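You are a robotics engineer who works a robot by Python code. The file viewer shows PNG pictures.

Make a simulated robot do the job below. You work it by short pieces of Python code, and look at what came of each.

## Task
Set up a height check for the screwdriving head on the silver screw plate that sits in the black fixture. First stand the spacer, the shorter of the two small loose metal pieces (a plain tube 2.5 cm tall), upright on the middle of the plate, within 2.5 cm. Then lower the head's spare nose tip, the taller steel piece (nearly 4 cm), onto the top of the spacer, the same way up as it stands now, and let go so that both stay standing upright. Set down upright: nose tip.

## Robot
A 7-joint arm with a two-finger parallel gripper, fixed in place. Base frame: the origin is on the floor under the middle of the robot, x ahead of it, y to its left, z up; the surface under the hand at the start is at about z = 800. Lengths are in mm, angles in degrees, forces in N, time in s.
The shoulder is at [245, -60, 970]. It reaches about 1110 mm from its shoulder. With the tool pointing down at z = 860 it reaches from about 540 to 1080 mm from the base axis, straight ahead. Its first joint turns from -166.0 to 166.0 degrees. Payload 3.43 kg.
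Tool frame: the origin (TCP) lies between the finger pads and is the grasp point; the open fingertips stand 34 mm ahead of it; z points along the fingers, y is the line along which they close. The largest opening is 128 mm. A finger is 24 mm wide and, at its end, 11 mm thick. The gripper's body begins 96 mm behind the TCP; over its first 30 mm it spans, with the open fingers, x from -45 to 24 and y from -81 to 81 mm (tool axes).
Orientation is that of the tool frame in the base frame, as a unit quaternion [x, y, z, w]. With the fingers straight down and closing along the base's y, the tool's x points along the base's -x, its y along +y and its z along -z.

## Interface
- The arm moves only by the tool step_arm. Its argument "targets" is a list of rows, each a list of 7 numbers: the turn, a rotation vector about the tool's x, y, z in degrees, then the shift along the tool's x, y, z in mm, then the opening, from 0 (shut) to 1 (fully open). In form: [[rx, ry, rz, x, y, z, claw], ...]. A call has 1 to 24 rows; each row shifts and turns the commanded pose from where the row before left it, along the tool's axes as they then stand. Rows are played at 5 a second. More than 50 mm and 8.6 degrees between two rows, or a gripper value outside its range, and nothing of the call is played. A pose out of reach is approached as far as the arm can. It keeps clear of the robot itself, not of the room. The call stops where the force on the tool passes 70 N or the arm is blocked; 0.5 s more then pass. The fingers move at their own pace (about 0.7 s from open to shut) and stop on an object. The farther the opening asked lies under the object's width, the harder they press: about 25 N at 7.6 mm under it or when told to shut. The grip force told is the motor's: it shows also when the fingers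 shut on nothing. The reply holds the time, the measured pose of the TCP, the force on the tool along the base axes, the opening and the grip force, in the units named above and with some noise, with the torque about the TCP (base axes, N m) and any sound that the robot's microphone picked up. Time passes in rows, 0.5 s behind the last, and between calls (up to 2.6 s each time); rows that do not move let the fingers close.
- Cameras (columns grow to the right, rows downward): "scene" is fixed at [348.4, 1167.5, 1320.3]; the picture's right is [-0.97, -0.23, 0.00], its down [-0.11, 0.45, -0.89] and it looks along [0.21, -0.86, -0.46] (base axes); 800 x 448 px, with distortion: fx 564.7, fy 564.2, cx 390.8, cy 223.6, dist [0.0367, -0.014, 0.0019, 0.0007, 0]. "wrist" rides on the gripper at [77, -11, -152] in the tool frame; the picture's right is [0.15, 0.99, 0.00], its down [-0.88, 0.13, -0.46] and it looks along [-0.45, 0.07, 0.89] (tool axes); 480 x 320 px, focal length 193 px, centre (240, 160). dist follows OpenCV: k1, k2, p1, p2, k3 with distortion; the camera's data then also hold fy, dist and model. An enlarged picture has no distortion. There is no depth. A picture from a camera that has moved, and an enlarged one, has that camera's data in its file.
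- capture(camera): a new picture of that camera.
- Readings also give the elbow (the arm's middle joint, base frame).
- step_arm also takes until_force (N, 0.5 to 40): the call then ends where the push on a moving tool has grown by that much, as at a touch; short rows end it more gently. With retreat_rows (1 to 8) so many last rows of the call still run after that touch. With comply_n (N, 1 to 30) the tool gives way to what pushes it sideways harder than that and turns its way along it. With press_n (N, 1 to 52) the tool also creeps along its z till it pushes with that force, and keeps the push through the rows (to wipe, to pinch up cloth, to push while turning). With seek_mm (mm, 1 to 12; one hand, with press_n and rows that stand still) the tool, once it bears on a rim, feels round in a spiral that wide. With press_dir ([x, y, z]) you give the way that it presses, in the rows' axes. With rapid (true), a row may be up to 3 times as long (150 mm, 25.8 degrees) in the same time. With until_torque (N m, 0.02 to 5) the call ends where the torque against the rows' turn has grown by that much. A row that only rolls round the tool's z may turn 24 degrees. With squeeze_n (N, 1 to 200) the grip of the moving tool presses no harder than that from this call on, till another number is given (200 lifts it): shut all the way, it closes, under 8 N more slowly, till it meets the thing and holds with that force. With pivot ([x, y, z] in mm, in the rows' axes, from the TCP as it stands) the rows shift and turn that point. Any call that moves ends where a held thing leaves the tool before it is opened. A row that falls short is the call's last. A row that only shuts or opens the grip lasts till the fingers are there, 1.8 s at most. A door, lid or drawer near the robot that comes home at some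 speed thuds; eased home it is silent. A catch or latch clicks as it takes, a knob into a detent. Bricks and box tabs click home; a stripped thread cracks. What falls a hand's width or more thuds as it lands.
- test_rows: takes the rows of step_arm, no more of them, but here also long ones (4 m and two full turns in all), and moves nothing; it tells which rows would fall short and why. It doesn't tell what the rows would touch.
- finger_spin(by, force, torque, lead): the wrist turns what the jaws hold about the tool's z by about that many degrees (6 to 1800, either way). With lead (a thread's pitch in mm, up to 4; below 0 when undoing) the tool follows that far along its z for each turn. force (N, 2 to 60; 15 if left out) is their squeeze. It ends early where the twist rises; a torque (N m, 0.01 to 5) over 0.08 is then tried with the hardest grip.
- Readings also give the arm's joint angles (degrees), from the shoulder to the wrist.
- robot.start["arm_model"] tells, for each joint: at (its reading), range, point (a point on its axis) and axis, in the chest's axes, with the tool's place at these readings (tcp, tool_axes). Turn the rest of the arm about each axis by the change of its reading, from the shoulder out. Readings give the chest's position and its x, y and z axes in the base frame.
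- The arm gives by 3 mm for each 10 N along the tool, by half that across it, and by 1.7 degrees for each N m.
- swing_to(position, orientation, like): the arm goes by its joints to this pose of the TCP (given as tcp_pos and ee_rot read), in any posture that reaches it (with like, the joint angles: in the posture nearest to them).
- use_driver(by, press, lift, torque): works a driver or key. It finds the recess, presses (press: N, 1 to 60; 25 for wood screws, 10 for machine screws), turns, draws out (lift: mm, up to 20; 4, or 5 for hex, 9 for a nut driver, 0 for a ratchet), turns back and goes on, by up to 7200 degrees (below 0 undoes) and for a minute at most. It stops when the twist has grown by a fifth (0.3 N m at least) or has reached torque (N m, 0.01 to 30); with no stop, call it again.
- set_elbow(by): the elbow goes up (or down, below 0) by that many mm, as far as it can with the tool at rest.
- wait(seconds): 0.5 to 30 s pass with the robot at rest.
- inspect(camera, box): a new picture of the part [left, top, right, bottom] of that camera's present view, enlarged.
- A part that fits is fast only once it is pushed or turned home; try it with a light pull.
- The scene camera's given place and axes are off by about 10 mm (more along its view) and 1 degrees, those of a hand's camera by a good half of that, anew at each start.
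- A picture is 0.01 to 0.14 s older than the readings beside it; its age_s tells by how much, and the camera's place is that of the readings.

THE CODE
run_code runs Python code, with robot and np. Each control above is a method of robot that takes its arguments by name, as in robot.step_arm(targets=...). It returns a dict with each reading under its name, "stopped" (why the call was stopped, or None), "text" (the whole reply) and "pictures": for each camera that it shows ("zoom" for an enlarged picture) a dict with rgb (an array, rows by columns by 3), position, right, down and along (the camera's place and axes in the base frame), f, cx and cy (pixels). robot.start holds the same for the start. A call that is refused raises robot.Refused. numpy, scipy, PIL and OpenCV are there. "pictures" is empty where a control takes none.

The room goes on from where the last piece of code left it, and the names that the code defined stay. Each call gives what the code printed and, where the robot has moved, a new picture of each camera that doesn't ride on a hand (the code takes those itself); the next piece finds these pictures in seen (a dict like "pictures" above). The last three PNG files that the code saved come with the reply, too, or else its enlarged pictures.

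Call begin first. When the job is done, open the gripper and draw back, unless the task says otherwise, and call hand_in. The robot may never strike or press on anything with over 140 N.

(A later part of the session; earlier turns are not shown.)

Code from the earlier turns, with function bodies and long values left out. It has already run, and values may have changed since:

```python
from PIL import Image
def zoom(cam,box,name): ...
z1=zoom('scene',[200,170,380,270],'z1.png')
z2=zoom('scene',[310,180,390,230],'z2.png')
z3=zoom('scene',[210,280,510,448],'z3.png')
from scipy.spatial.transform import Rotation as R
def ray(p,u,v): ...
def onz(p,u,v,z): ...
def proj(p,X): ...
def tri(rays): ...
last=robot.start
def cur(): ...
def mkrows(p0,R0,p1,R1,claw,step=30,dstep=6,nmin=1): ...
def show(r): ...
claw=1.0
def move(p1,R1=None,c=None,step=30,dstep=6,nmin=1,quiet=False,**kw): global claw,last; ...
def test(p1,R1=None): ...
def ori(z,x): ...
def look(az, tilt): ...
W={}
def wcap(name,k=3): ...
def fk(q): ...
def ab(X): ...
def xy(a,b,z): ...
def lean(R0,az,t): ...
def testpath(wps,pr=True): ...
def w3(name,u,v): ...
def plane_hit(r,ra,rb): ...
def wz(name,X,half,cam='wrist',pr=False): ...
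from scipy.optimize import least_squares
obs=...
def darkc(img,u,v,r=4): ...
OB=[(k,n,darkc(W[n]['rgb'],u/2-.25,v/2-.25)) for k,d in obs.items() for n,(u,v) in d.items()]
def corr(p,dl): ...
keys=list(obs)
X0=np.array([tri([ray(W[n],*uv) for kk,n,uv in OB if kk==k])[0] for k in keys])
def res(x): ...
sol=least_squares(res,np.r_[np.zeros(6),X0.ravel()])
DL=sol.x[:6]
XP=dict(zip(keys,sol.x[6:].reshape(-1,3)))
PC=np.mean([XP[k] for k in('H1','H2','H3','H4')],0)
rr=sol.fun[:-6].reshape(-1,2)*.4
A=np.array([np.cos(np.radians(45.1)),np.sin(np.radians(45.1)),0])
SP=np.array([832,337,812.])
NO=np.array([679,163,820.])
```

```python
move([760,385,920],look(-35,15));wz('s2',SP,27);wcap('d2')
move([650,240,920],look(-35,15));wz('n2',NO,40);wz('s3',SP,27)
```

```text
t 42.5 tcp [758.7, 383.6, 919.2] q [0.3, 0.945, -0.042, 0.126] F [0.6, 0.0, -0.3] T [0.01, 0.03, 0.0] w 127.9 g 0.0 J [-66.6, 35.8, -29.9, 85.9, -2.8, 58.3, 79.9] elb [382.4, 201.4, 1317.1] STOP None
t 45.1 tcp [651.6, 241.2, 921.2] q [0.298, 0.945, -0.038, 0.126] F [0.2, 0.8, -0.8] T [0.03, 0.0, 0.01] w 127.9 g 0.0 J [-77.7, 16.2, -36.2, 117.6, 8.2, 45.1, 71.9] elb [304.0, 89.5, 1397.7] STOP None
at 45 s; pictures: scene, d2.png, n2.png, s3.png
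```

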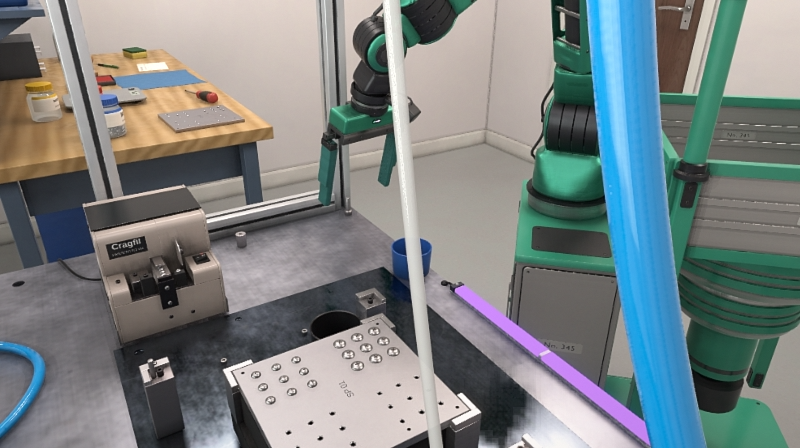

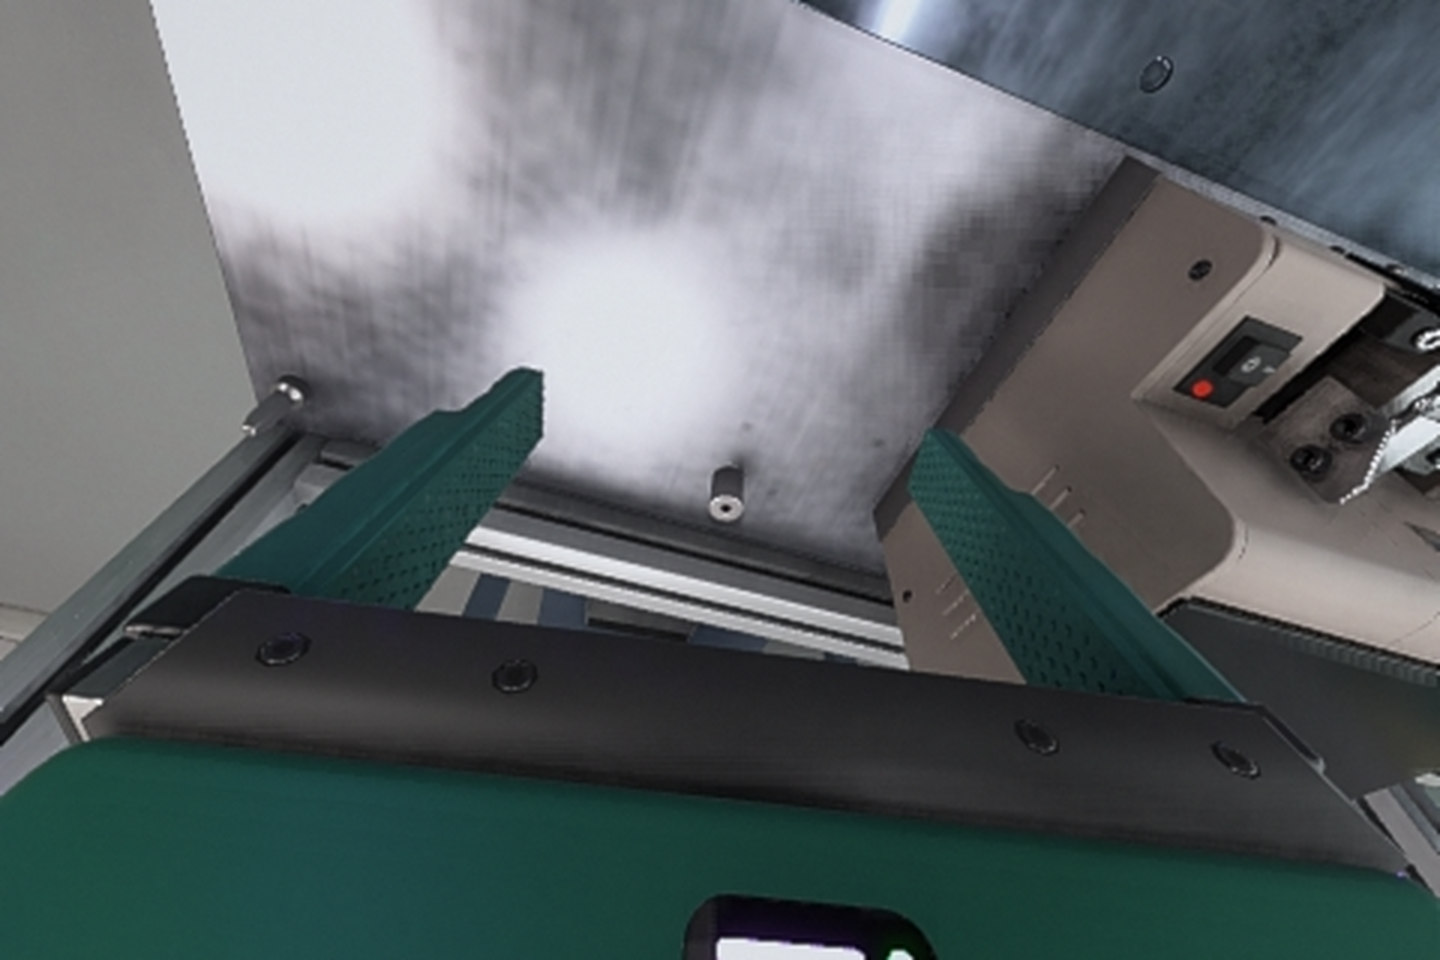

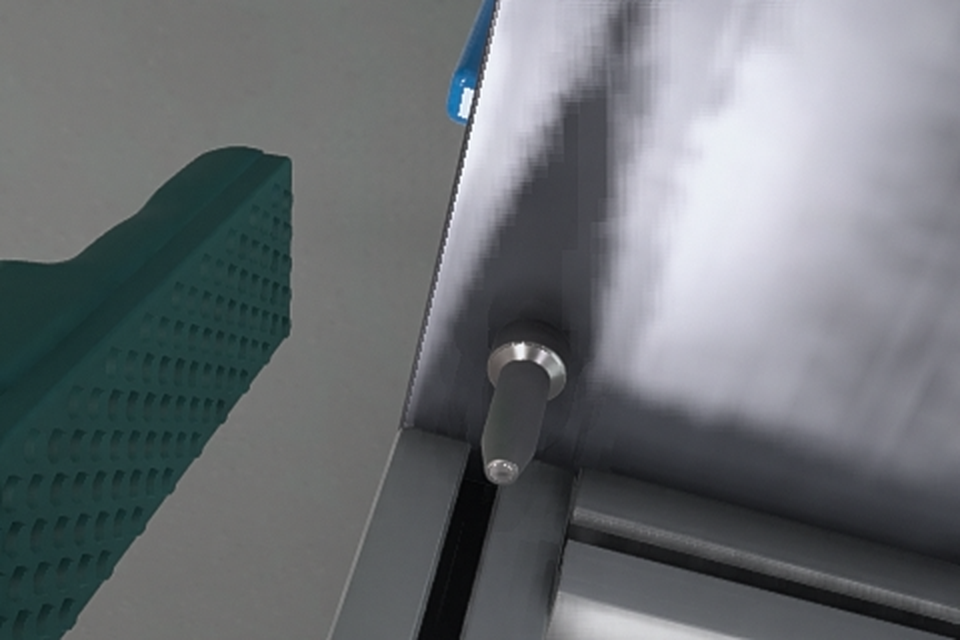

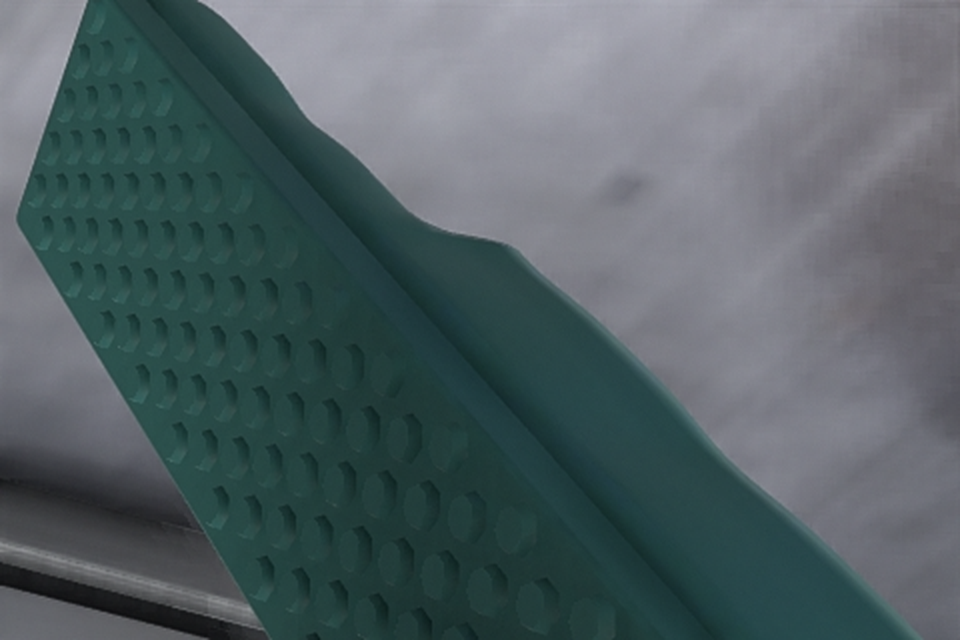

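View /workdir/runs/start0/s2.png

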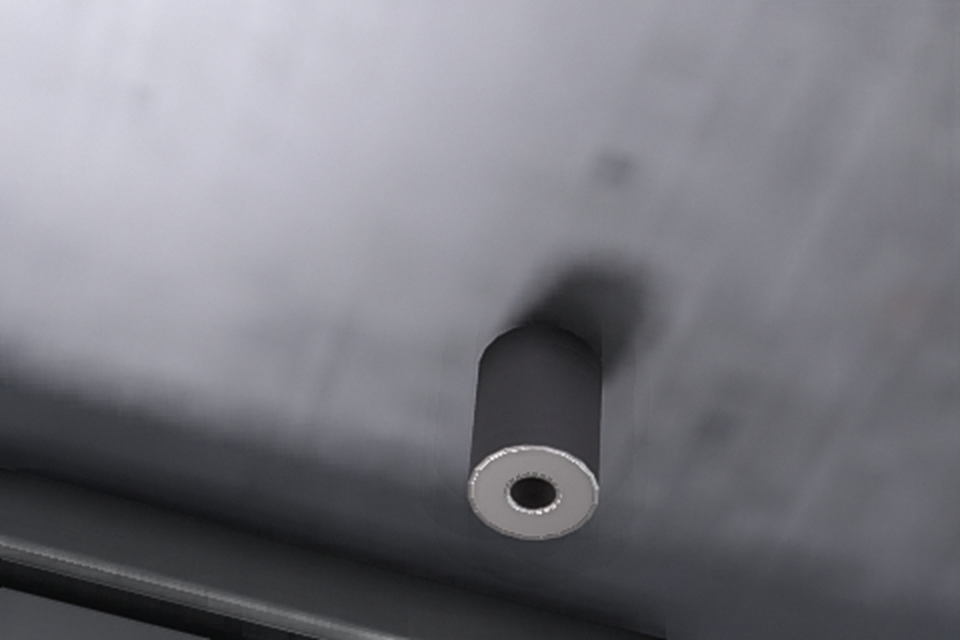

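```python
def cw(n):return corr(W[n],DL)
def r2(n,u,v):return ray(cw(n),(u+.5)/2-.5,(v+.5)/2-.5)
def r3(n,u,v):return ray(cw(n),(u+.5)/3-.5,(v+.5)/3-.5)
def rz(r,z):o,d=r;return o+d*(z-o[2])/d[2]
ST,e=tri([r2('s1',456,455),r2('s2',533,493)]);print('spacer top',ST,ab(ST),e)
NT,e=tri([r2('n1',451,542),r2('n2',501,471),r3('d2',249,431)]);print('nose top',NT,ab(NT),e)
P1,e=tri([r2('n1',295,360),r2('n2',403,428)]);print('post corner',P1,ab(P1),e)
P2,e=tri([r3('d1',306,170),r2('n2',581,470)]);print('post/rail',P2,ab(P2),e)
F1,e=tri([r3('d1',1096,473),r3('d2',1200,270)]);print('feeder screw',F1,ab(F1),e)
F2,e=tri([r3('d1',801,550),r3('d2',907,596)]);print('feeder screw',F2,ab(F2),e)
print('rail',ab(rz(r2('s1',520,635),P1[2])),ab(rz(r2('s2',660,636),P1[2])))
print('spacer dia',np.linalg.norm(rz(r2('s2',468,490),ST[2])-rz(r2('s2',599,496),ST[2])),'hole',np.linalg.norm(rz(r2('s2',510,492),ST[2])-rz(r2('s2',556,494),ST[2])))
print('collar dia',np.linalg.norm(rz(r2('n2',488,366),NT[2]-30)-rz(r2('n2',566,378),NT[2]-30)),'shank',np.linalg.norm(rz(r2('n2',489,410),NT[2]-18)-rz(r2('n2',544,420),NT[2]-18)))
sob=[(z3,(446,118),XP['H1']),(z3,(88,247),XP['H2']),(z3,(658,339),XP['H3']),(z3,(529,397),XP['H5']),(z3,(550,260),XP['T11']),(z3,(451,302),XP['T31']),(z3,(326,356),XP['U11']),(z3,(209,406),XP['U31']),(z1,(179,285),ST),(z2,(378,155),NT)]
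def sres(dl):
    r=[]
    for p,uv,X in sob:
        q=corr(p,dl);r+=list((proj(q,X)-uv)/q['f']*np.linalg.norm(X-q['position'])/0.5)
    return np.r_[r,dl[:3]/12,dl[3:]/1]
ss=least_squares(sres,np.zeros(6));DS=ss.x;print(DS,ss.fun[:-6]*.5)
```

```text
spacer top [852.08 330.08 827.17] [ 835.27 -370.57  827.17] [0.6253240286711684, 0.6253240286713682]
nose top [703.05 149.1  837.94] [ 601.88 -392.75  837.94] [0.4940161175842968, 1.0183097948224535, 0.8844992489739083]
post corner [708.89 111.57 800.09] [ 579.41 -423.38  800.09] [0.6192550458441873, 0.6192550458440804]
post/rail [727.53 147.99 813.18] [ 618.37 -410.87  813.18] [1.6673920853711408, 1.6673920853709332]
feeder screw [782.28 524.01 874.45] [ 923.36 -184.24  874.45] [1.1511322773975248, 1.1511322773978272]
feeder screw [895.92 406.06 876.88] [ 920.03 -347.99  876.88] [0.7257385879026415, 0.725738587902706]
rail [ 908.41 -418.1   800.09] [ 871.41 -419.61  800.09]
spacer dia 17.807534283038414 hole 6.252854998492607
collar dia 15.909649629967221 shank 10.954041069277686
[-11.81   3.59  15.57   0.67  -0.41  -0.34] [ 0.17 -0.41  0.37  0.46 -0.51 -0.56  0.17  0.18 -0.11  0.07  0.02  0.05
 -0.05 -0.15 -0.04  0.35 -0.47 -0.42  0.44  0.4 ]
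at 45 s; pictures: none, as the robot has not moved
```

```python
def hv(az):return np.array([np.cos(np.radians(az)),np.sin(np.radians(az)),0])
RS=look(-15,30)
GS=np.array([ST[0],ST[1],842.0])-13.5*hv(-15)
pts=np.array([[x,y,z] for x in(-45,24) for y in(-81,81) for z in(-96,-126)])
for P in GS+RS.apply(pts):print(ab(P))
testpath([([740,340,940],RS),(GS+[0,0,45]-25*hv(-15),RS),(GS,RS)])
move([740,340,940],RS,c=0.34)
move(GS+[0,0,45]-25*hv(-15),RS,step=15)
wz('s4',ST,40)
```

```text
[ 753.82 -391.41  947.64]
[ 746.34 -378.41  973.62]
[ 894.25 -310.66  947.64]
[ 886.78 -297.66  973.62]
[ 724.03 -339.61  913.14]
[ 716.55 -326.61  939.12]
[ 864.47 -258.86  913.14]
[ 856.99 -245.85  939.12]
4 every row is in reach
t 46.8 tcp [740.1, 340.3, 939.7] q [0.123, 0.958, -0.034, 0.255] F [0.3, 0.0, 1.3] T [0.0, 0.0, 0.0] w 43.8 g 0.0 J [-81.9, 28.0, -39.4, 104.1, 12.2, 38.3, 54.0] elb [306.5, 177.2, 1357.5] STOP None
t 48.6 tcp [814.3, 338.3, 888.4] q [0.127, 0.957, -0.035, 0.257] F [-0.2, -0.1, 0.3] T [0.0, 0.03, 0.01] w 43.8 g 0.0 J [-72.2, 36.8, -37.6, 97.8, 5.5, 34.5, 55.2] elb [360.5, 217.7, 1316.5] STOP None
at 49 s; pictures: scene, s4.png
```

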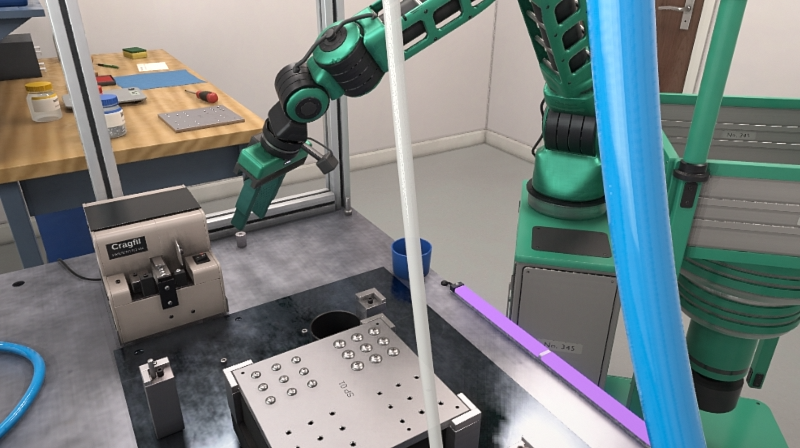

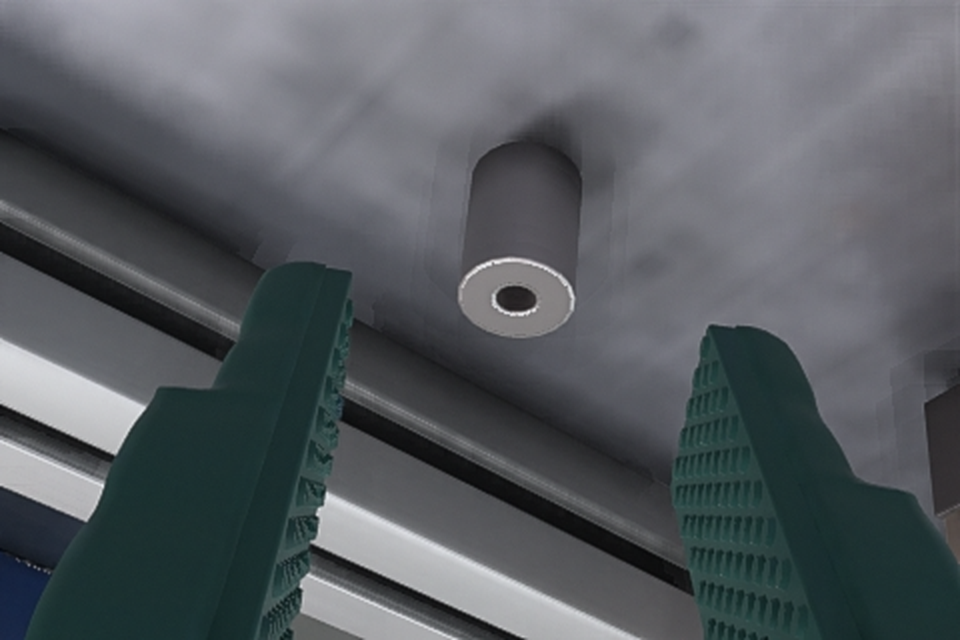

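```python
from PIL import ImageDraw
def circ(C,r,n=40,Rr=None):
    P=np.array([[r*np.cos(t),r*np.sin(t),0] for t in np.linspace(0,2*np.pi,n)])
    if Rr is not None:P=Rr.apply(P)
    return np.array(C)+P
def overlay(name,curves,out=None,scene=False):
    p=W[name];q=corr(p,DS if scene else DL);k=2
    im=Image.fromarray(p['rgb']).resize((p['rgb'].shape[1]*k,p['rgb'].shape[0]*k),Image.LANCZOS);d=ImageDraw.Draw(im)
    for c,col in curves:
        d.line([tuple((proj(q,X)+.5)*k-.5) for X in c],fill=col,width=1)
    im.save((out or name+'_o')+'.png')
def fingers(tcp,w):
    p0,R0=tcp
    return [(p0+R0.apply([[12,sg*w/2,0],[12,sg*w/2,34],[-12,sg*w/2,34],[-12,sg*w/2,0]]),'yellow') for sg in(-1,1)]
overlay('s4',[(circ(ST,9),'red'),(circ(ST-[0,0,25],9),'red')]+fingers(W['s4']['tcp'],43.8))
ST,e=tri([r2('s1',456,455),r2('s2',533,493),r2('s4',517,298)]);print(ST,e,rz(r2('s4',517,298),ST[2]))
```

```text
[852.16 330.13 827.6 ] [0.9686616763746676, 0.3343877469551712, 0.7223013568811495] [853.23 330.03 827.6 ]
at 49 s; pictures: s4_o.png
```

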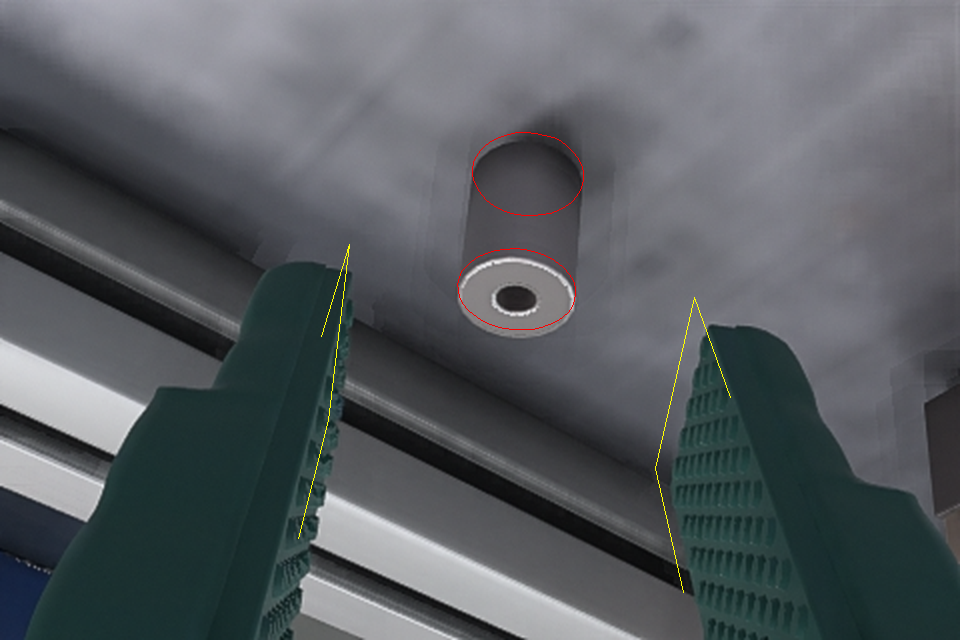

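```python
def settle(p1,R1,tol=0.5,n=2,**kw):
    for i in range(n):
        p0,R0=cur()
        if np.linalg.norm(p0-p1)<tol and np.degrees((R0.inv()*R1).magnitude())<0.3:break
        move(p1,R1,quiet=True,**kw)
    show(last)
GS=np.array([852.8,330.1,842.5])-13.5*hv(-15)-1.0*RS.apply([0,1,0])
move(GS+[0,0,28],RS,step=8)
move(GS,RS,step=5,until_force=5)
print(GS)
wz('s5',ST-[0,0,10],36);wz('s5s',ST,30,cam='scene')
overlay('s5',[(circ(ST,9),'red'),(circ(ST-[0,0,25],9),'red')]+fingers(W['s5']['tcp'],43.8),out='s5')
```

```text
t 49.8 tcp [839.4, 334.2, 869.6] q [0.127, 0.957, -0.035, 0.257] F [0.8, 1.0, 0.5] T [0.02, 0.0, -0.01] w 43.8 g 0.0 J [-68.8, 39.4, -36.8, 95.9, 3.8, 33.0, 54.9] elb [382.8, 225.3, 1300.7] STOP None
t 51.4 tcp [840.1, 333.5, 840.7] q [0.126, 0.958, -0.032, 0.255] F [-0.5, -0.4, 0.1] T [-0.06, 0.0, -0.01] w 43.8 g 0.1 J [-68.1, 41.3, -36.1, 97.0, 2.8, 30.0, 56.2] elb [388.4, 233.3, 1288.3] STOP None
[839.5  332.63 842.5 ]
at 51 s; pictures: scene, s5s.png, s5.png
```

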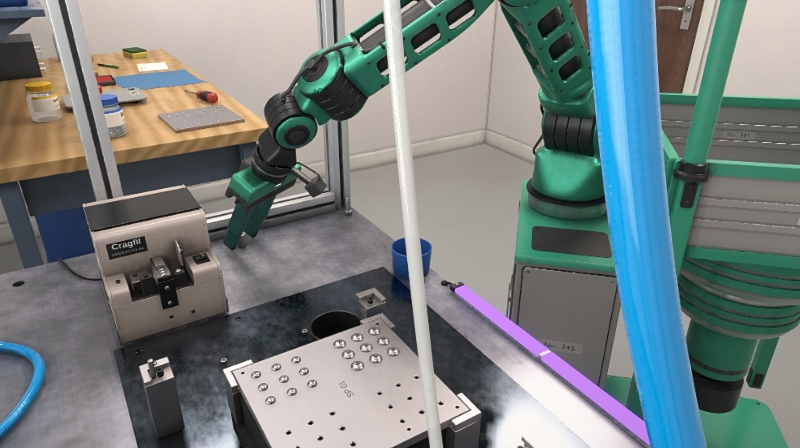

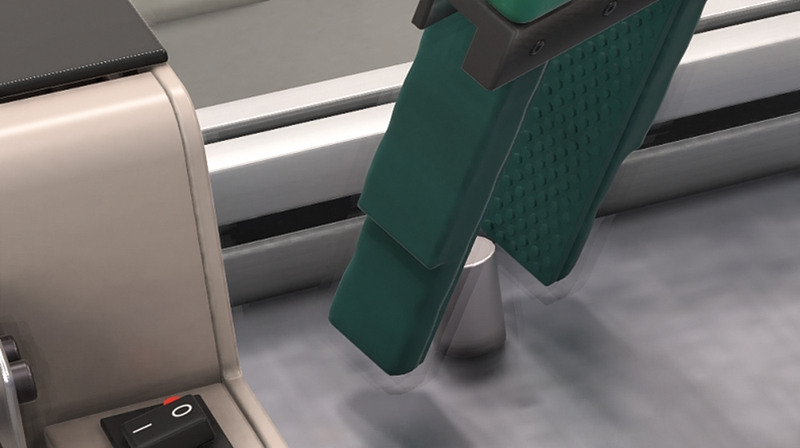

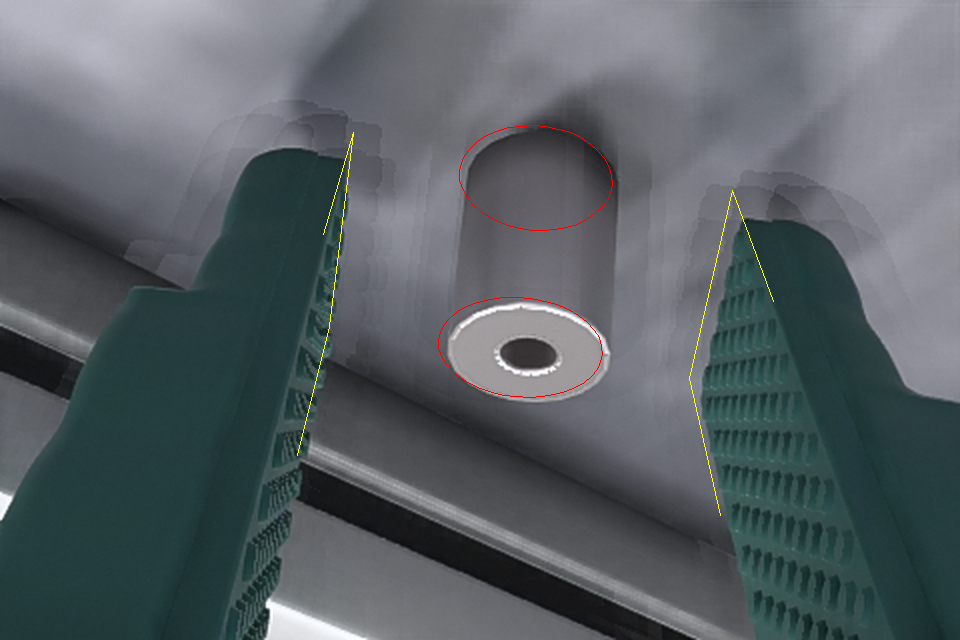

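```python
def intool(X,tcp=None):
    p0,R0=tcp or cur();return R0.inv().apply(np.array(X)-p0)
print(intool(rz(r2('s5',528,353),827.5)))
def grip(seq,**kw):
    global last,claw
    last=robot.step_arm(targets=[[0,0,0,0,0,0,c] for c in seq],**kw);claw=seq[-1];show(last)
    if last['stopped']:print(last['text'])
grip([0.26,0.2,0.0,0.0,0.0,0.0],squeeze_n=15)
wz('s6',ST-[0,0,10],36)
print(last['text'])
```

```text
[-4.83  0.76 17.98]
t 54.0 tcp [839.9, 333.1, 842.2] q [0.127, 0.958, -0.032, 0.256] F [-0.3, 0.8, 0.3] T [0.01, -0.02, 0.01] w 16.5 g 14.4 J [-68.1, 41.2, -36.1, 97.2, 2.9, 29.8, 56.2] elb [388.8, 233.8, 1291.6] STOP None
time: 54.0
tcp_pos: [839.9, 333.1, 842.2]
ee_rot: [0.127, 0.958, -0.032, 0.256]
contact_force: [-0.3, 0.8, 0.3]
mean force: [-0.02, -0.17, 0.26]
ft_torque: [0.01, -0.02, 0.01]
width: 16.5
gripper_force: 14.4
joint angles: [-68.1, 41.2, -36.1, 97.2, 2.9, 29.8, 56.2]
elbow: [388.8, 233.8, 1291.6]
joints allow a turn about the tool's z of: [130.0, -260.0]
chest position: [259.9, -0.4, 966.6]
chest axes: [[0.9999, 0.0, -0.0137], [0.0, 1.0, 0.0], [0.0137, 0.0, 0.9999]]
at 54 s; pictures: scene, s6.png
```

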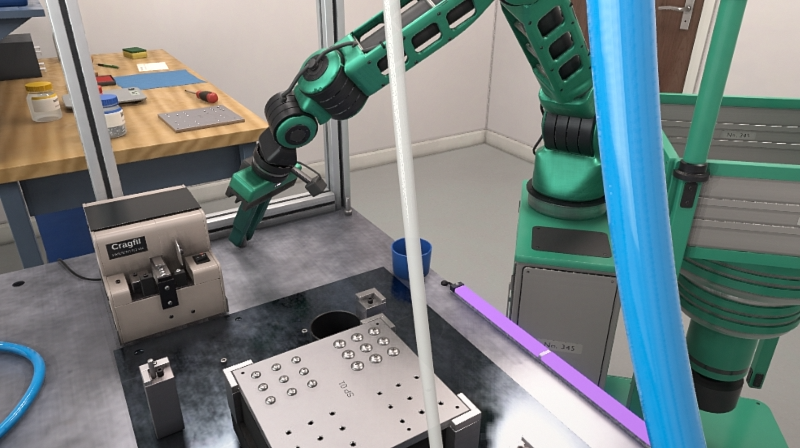

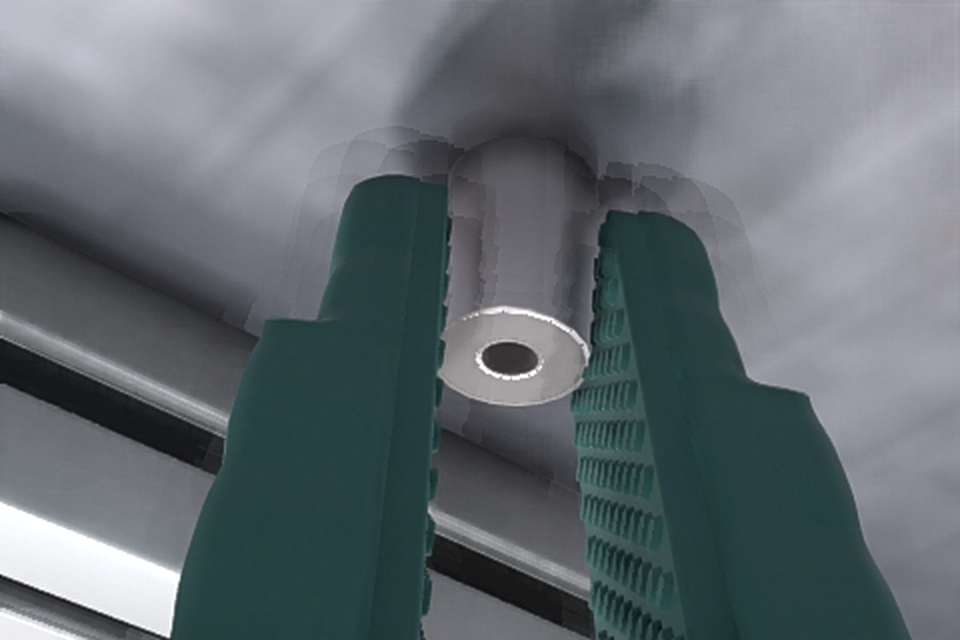

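```python
Gp,GR=cur()
SPt=intool(rz(r2('s6',510,358),827.5));print('spacer top in tool',SPt)
def wzbox(name,box):
    q=robot.inspect(camera='wrist',box=box)['pictures']['zoom'];q['tcp']=cur();W[name]=q
    im=Image.fromarray(q['rgb']);im.resize((im.width*2,im.height*2),Image.LANCZOS).save(name+'.png');return q
print(W['s6']['cx'],W['s6']['cy'],W['s6']['f'])
k=W['s6']['f']/192.7;l=round(240-W['s6']['cx']/k);t=round(160-W['s6']['cy']/k);BOX=[l,t,l+108,t+72];print(BOX)
move(Gp+[0,0,30],GR,step=6)
move(Gp+[0,0,90]-50*hv(-15),GR,step=15)
wzbox('s7',BOX);
```

```text
spacer top in tool [-5.11  0.15 19.89]
235.6 217.8 856.4
[187, 111, 295, 183]
t 55.3 tcp [838.9, 331.3, 872.4] q [0.126, 0.958, -0.031, 0.255] F [0.4, -0.3, -0.1] T [0.02, 0.03, 0.05] w 16.5 g 14.1 J [-68.6, 38.8, -36.7, 96.3, 3.5, 32.7, 54.7] elb [383.0, 219.0, 1305.4] STOP None
t 56.9 tcp [791.5, 347.5, 930.7] q [0.126, 0.958, -0.031, 0.256] F [-0.7, -0.2, -0.5] T [-0.02, 0.02, 0.01] w 16.5 g 14.1 J [-76.0, 32.8, -39.3, 97.8, 7.3, 38.6, 54.1] elb [338.1, 198.3, 1337.0] STOP None
at 57 s; pictures: scene, s7.png
```

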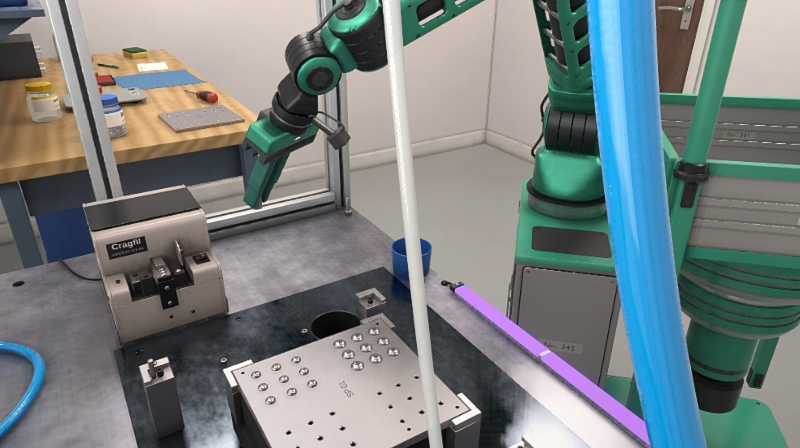

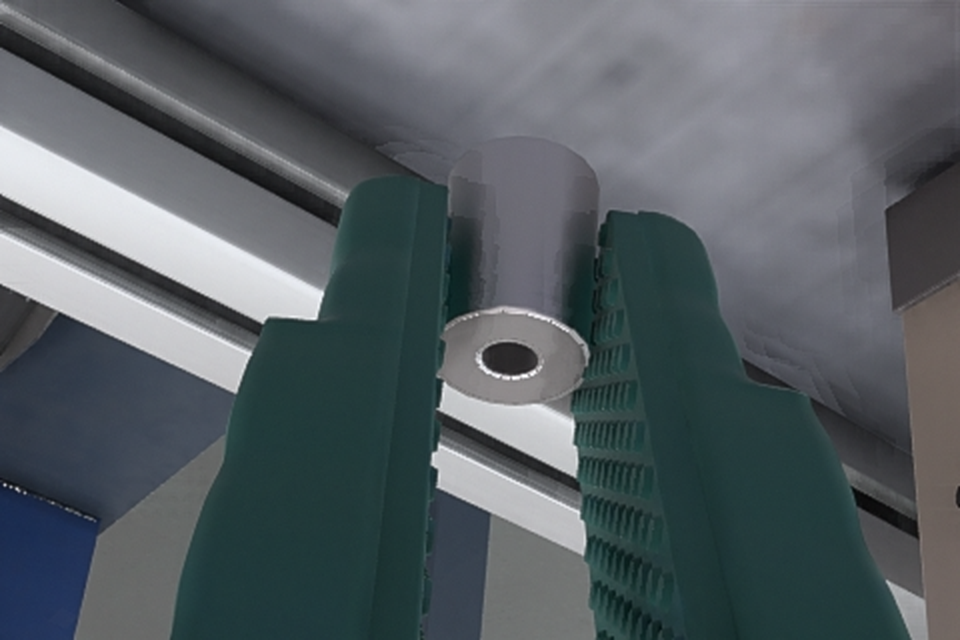

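```python
def rotz(d):return R.from_euler('z',d,degrees=True)
RP=rotz(95)*GR
PP=PC+[0,0,25]-RP.apply(SPt);print(PP)
wps=[([700,400,1000],rotz(25)*GR),([540,640,1000],rotz(80)*GR),(PP+[0,0,55],RP),(PP,RP)]
t=testpath(wps)
if 'every row' in t:
    for p_,R_ in wps[:3]:
        move(p_,R_,step=25,dstep=5)
        if last['stopped']:break
    move(PP+[0,0,20],RP,step=8)
    wzbox('s8',BOX);wz('s8s',PC+[0,0,20],45,cam='scene')
```

```text
[512.47 719.75 933.23]
7 every row is in reach
t 58.5 tcp [700.3, 401.1, 1001.5] q [-0.081, 0.963, 0.021, 0.258] F [1.3, 0.6, -0.4] T [0.01, -0.04, -0.01] w 16.5 g 14.0 J [-88.1, 21.2, -41.0, 103.6, 8.2, 36.5, 36.0] elb [279.7, 133.5, 1385.9] STOP None
t 61.4 tcp [537.2, 637.9, 999.9] q [-0.521, 0.814, 0.14, 0.217] F [-0.4, 0.5, 0.3] T [-0.02, -0.02, -0.02] w 16.5 g 14.1 J [-87.9, 29.4, -30.7, 87.9, -17.3, 33.8, 12.9] elb [273.1, 194.1, 1350.5] STOP None
t 62.6 tcp [513.3, 719.3, 986.7] q [-0.621, 0.74, 0.17, 0.196] F [-1.0, -0.4, -0.6] T [0.03, 0.03, 0.04] w 16.5 g 14.6 J [-81.1, 38.3, -24.0, 72.6, -27.3, 37.3, 8.8] elb [308.9, 246.6, 1305.2] STOP None
t 63.9 tcp [513.8, 721.2, 954.1] q [-0.619, 0.742, 0.167, 0.195] F [-0.1, -0.2, 0.6] T [-0.03, 0.02, 0.01] w 16.5 g 13.8 J [-81.7, 39.8, -24.0, 74.8, -25.8, 34.3, 8.0] elb [307.8, 253.6, 1295.5] STOP None
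at 64 s; pictures: scene, s8.png, s8s.png
```

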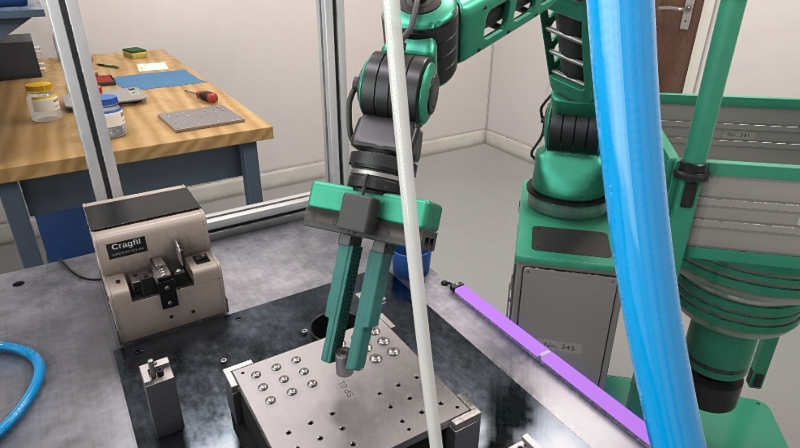

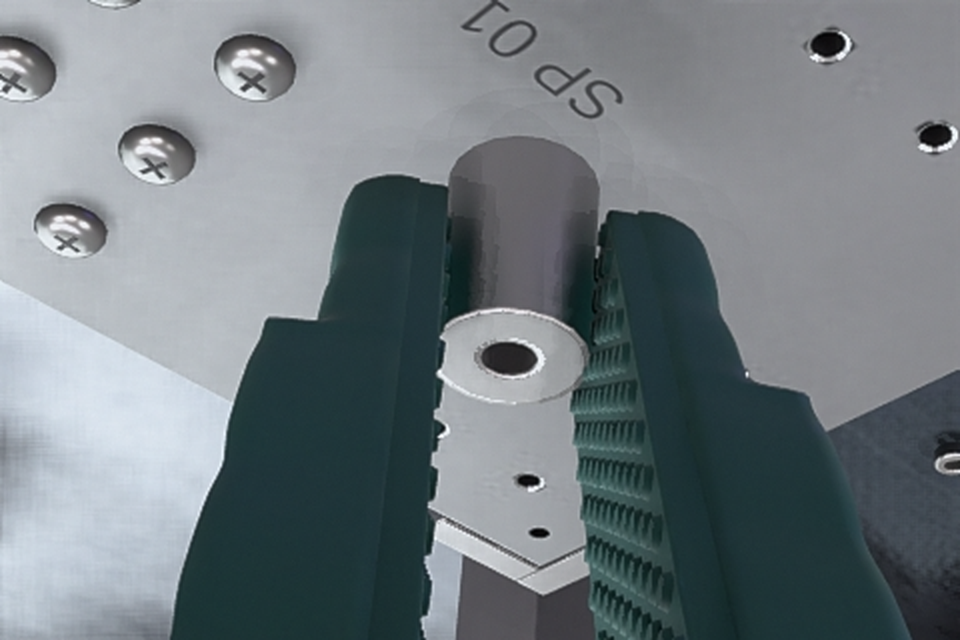

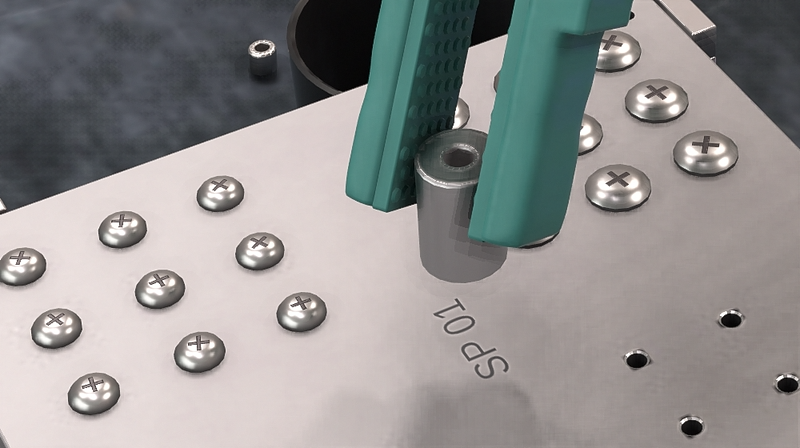

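```python
def cs(n):return corr(W[n],DS)
X,e=tri([r2('s8',510,357),ray(cs('s8s'),459,157)]);print('top now',X,e,intool(X),SPt)
move(PP+[0,0,6],RP,step=4)
move(PP+[0,0,-3],RP,step=0.7,until_force=2.0)
print(last['text'])
r=robot.wait(seconds=1);last=r;print(r['text'])
wzbox('s9',BOX);wz('s9s',PC+[0,0,15],38,cam='scene');
```

```text
top now [515.23 733.79 940.77] [0.3617980021421343, 0.3617980021422448] [-4.36  0.75 17.85] [-5.11  0.15 19.89]
t 65.2 tcp [511.9, 719.7, 939.0] q [-0.619, 0.742, 0.165, 0.197] F [1.3, 0.3, -0.2] T [-0.03, 0.01, 0.0] w 16.5 g 14.5 J [-83.0, 40.4, -25.7, 76.5, -25.9, 32.0, 7.9] elb [299.4, 260.2, 1293.1] STOP None
t 68.7 tcp [512.0, 720.4, 930.9] q [-0.622, 0.74, 0.166, 0.197] F [-1.5, -0.5, 1.5] T [0.06, -0.02, 0.02] w 16.5 g 13.7 J [-82.7, 40.9, -25.5, 76.9, -26.1, 31.1, 7.3] elb [303.1, 261.4, 1290.2] STOP None
time: 68.7
tcp_pos: [512.0, 720.4, 930.9]
ee_rot: [-0.622, 0.74, 0.166, 0.197]
contact_force: [-1.5, -0.5, 1.5]
ft_torque: [0.06, -0.02, 0.02]
width: 16.5
gripper_force: 13.7
joint angles: [-82.7, 40.9, -25.5, 76.9, -26.1, 31.1, 7.3]
elbow: [303.1, 261.4, 1290.2]
joints allow a turn about the tool's z of: [230.0, -210.0]
chest position: [259.8, -0.5, 966.6]
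chest axes: [[0.9999, 0.0, -0.0136], [0.0, 1.0, 0.0], [0.0136, 0.0, 0.9999]]
time: 69.7
tcp_pos: [512.1, 720.2, 930.9]
ee_rot: [-0.622, 0.739, 0.168, 0.197]
contact_force: [-0.7, -0.7, 3.2]
mean force: [-0.61, 0.26, 2.82]
ft_torque: [0.03, 0.02, 0.02]
width: 16.5
gripper_force: 14.0
joint angles: [-82.6, 40.8, -25.4, 77.0, -26.2, 30.8, 7.2]
elbow: [303.5, 259.6, 1288.1]
chest position: [259.8, -0.5, 966.6]
chest axes: [[0.9999, 0.0, -0.0136], [0.0, 1.0, 0.0], [0.0136, 0.0, 0.9999]]
at 70 s; pictures: scene, s9.png, s9s.png
```

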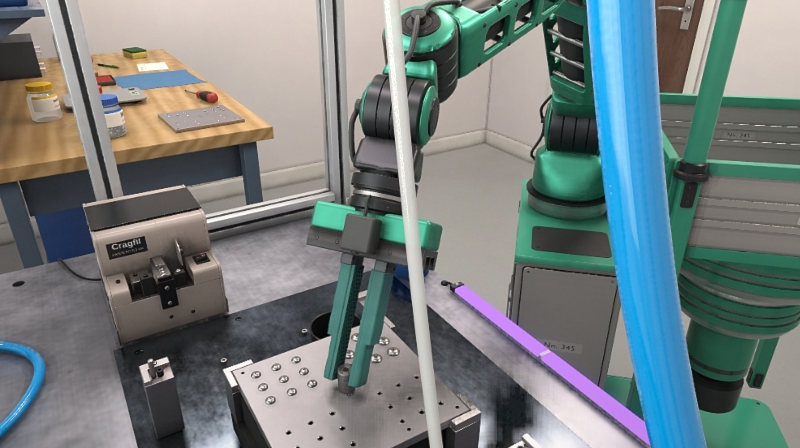

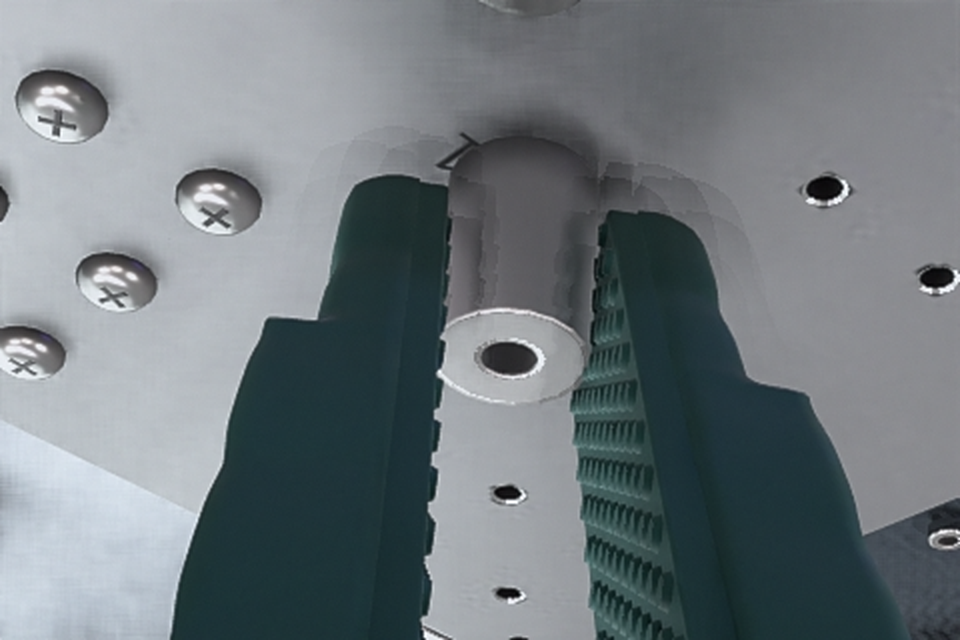

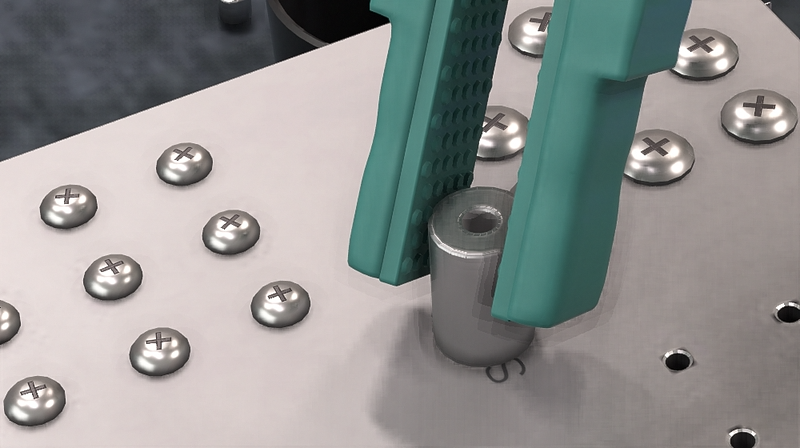

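```python
grip([0.16,0.19,0.22,0.26,0.26])
wzbox('s10',BOX)
p0,R0=cur()
move(p0+[0,0,35],R0,step=7)
move(p0+[0,0,55]-15*hv(80),R0,step=10,c=0.4)
wz('s11',PC+[0,0,20],36);wz('s11s',PC+[0,0,15],38,cam='scene');
```

```text
t 71.3 tcp [512.4, 718.7, 929.7] q [-0.622, 0.739, 0.171, 0.196] F [0.8, 0.3, 0.8] T [0.01, 0.0, 0.01] w 33.5 g 0.1 J [-82.4, 40.7, -25.3, 77.3, -26.3, 30.5, 7.2] elb [303.5, 259.6, 1288.1] STOP None
t 72.8 tcp [511.6, 718.4, 965.6] q [-0.622, 0.739, 0.17, 0.195] F [-0.3, -0.7, 0.2] T [-0.02, 0.0, 0.02] w 33.5 g 0.0 J [-81.8, 39.0, -24.6, 74.8, -26.8, 34.5, 8.1] elb [306.9, 248.6, 1299.8] STOP None
t 73.8 tcp [510.7, 705.8, 984.1] q [-0.622, 0.738, 0.17, 0.2] F [0.2, 0.5, -0.2] T [0.02, 0.01, -0.01] w 51.4 g 0.1 J [-82.6, 36.4, -25.3, 77.1, -26.4, 34.9, 7.1] elb [304.5, 234.1, 1315.6] STOP None
at 74 s; pictures: scene, s10.png, s11.png, s11s.png
```

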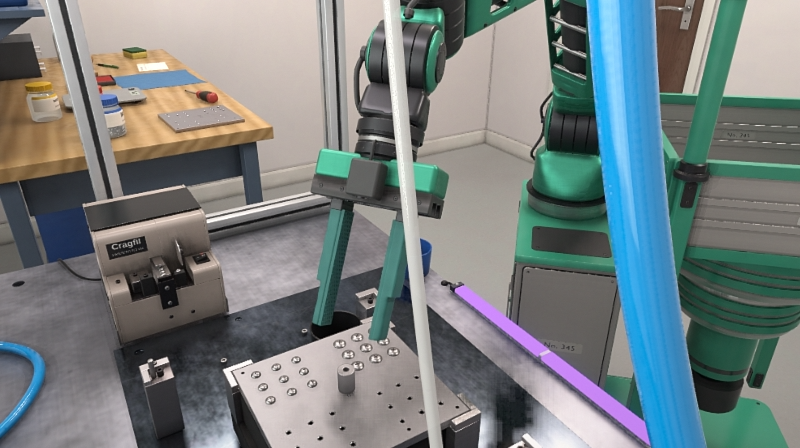

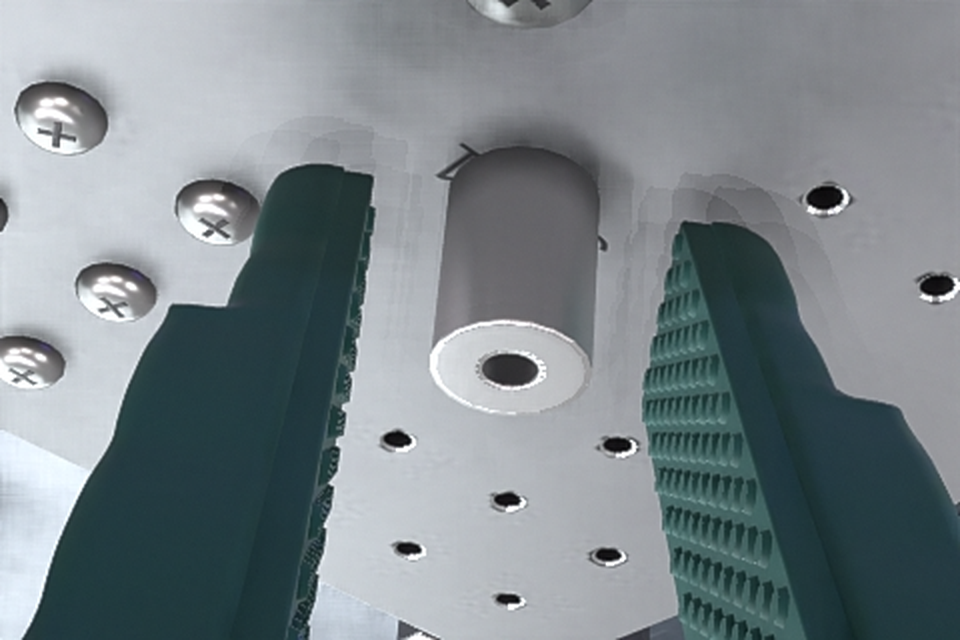

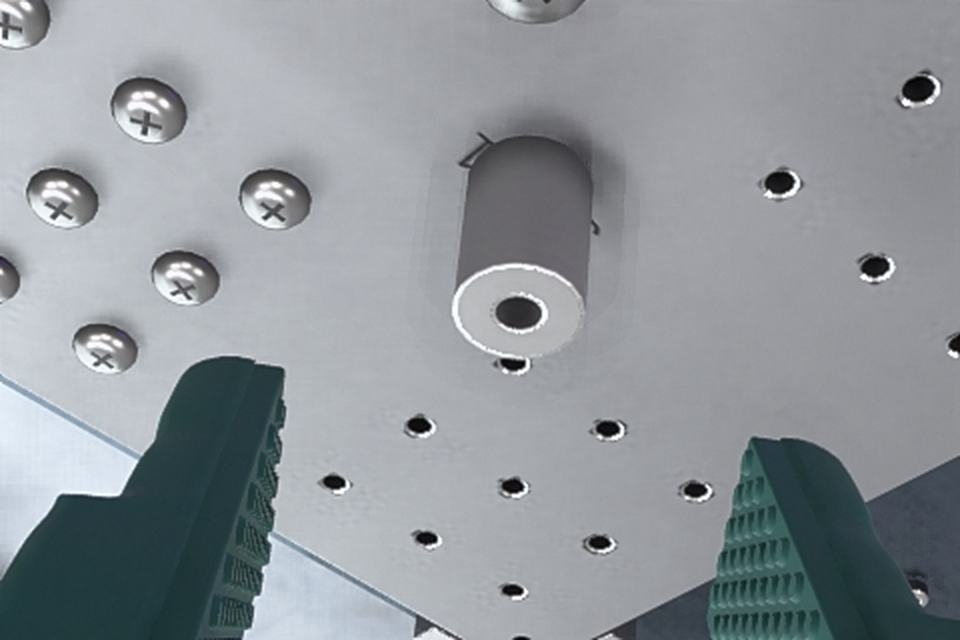

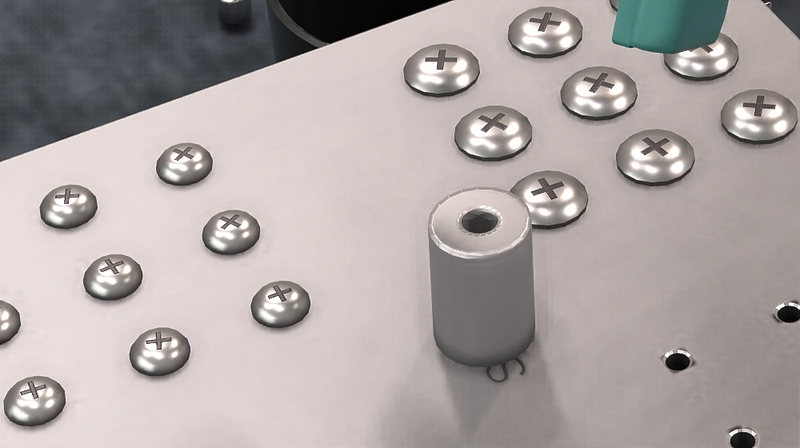

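```python
ST2,e=tri([r2('s11',519,311),r2('s10',510,368),ray(cs('s11s'),480,220)]);print('spacer top',ST2,e,'off centre',ST2-PC)
RN=look(-38,30)
GN=np.array([NT[0],NT[1],847.0])-13.5*hv(-38)
for P in GN+RN.apply(pts):print(ab(P))
wps=[([530,620,1020],look(70,30)),([640,400,1000],look(10,30)),([640,250,940],RN),(GN+[0,0,45]-25*hv(-38),RN),(GN,RN)]
t=testpath(wps)
if 'every row' in t:
    for p_,R_ in wps[:3]:
        move(p_,R_,c=0.27,step=30,dstep=6)
        if last['stopped']:break
    move(*wps[3],step=12)
    wz('n3',NT-[0,0,15],36);wz('n3s',NT,38,cam='scene')
```

```text
spacer top [514.34 732.82 918.63] [0.6529794257851197, 0.7041128670472995, 0.08662889107639535] off centre [-0.43 -1.08 25.1 ]
[ 518.76 -380.12  952.64]
[ 516.96 -365.23  978.62]
[ 679.59 -360.66  952.64]
[ 677.79 -345.76  978.62]
[ 511.58 -320.79  918.14]
[ 509.78 -305.9   944.12]
[ 672.41 -301.33  918.14]
[ 670.61 -286.44  944.12]
10 every row is in reach
t 75.1 tcp [530.7, 619.5, 1021.4] q [-0.554, 0.791, 0.15, 0.212] F [0.0, 0.3, 0.3] T [0.03, -0.02, -0.02] w 34.8 g 0.1 J [-87.7, 25.7, -31.1, 90.4, -19.7, 34.3, 8.5] elb [270.9, 171.3, 1365.7] STOP None
t 78.6 tcp [637.8, 399.0, 1000.3] q [-0.085, 0.962, 0.02, 0.259] F [0.3, -0.5, -0.5] T [0.0, -0.02, 0.01] w 34.8 g 0.0 J [-96.6, 17.0, -40.7, 109.2, 15.2, 36.2, 37.8] elb [252.8, 103.3, 1396.2] STOP None
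t 80.9 tcp [640.1, 249.2, 941.2] q [0.314, 0.914, -0.083, 0.243] F [-0.3, 0.7, 0.0] T [0.01, -0.03, -0.04] w 34.8 g 0.0 J [-92.5, 19.6, -40.9, 117.4, 25.4, 44.8, 72.9] elb [265.0, 121.6, 1392.3] STOP None
t 83.1 tcp [674.3, 172.9, 892.2] q [0.315, 0.914, -0.084, 0.243] F [0.8, -0.6, 0.2] T [0.01, -0.01, -0.01] w 34.8 g 0.2 J [-85.9, 20.4, -44.1, 126.1, 19.1, 32.6, 71.0] elb [285.0, 124.0, 1387.1] STOP None
at 83 s; pictures: scene, n3.png, n3s.png
```

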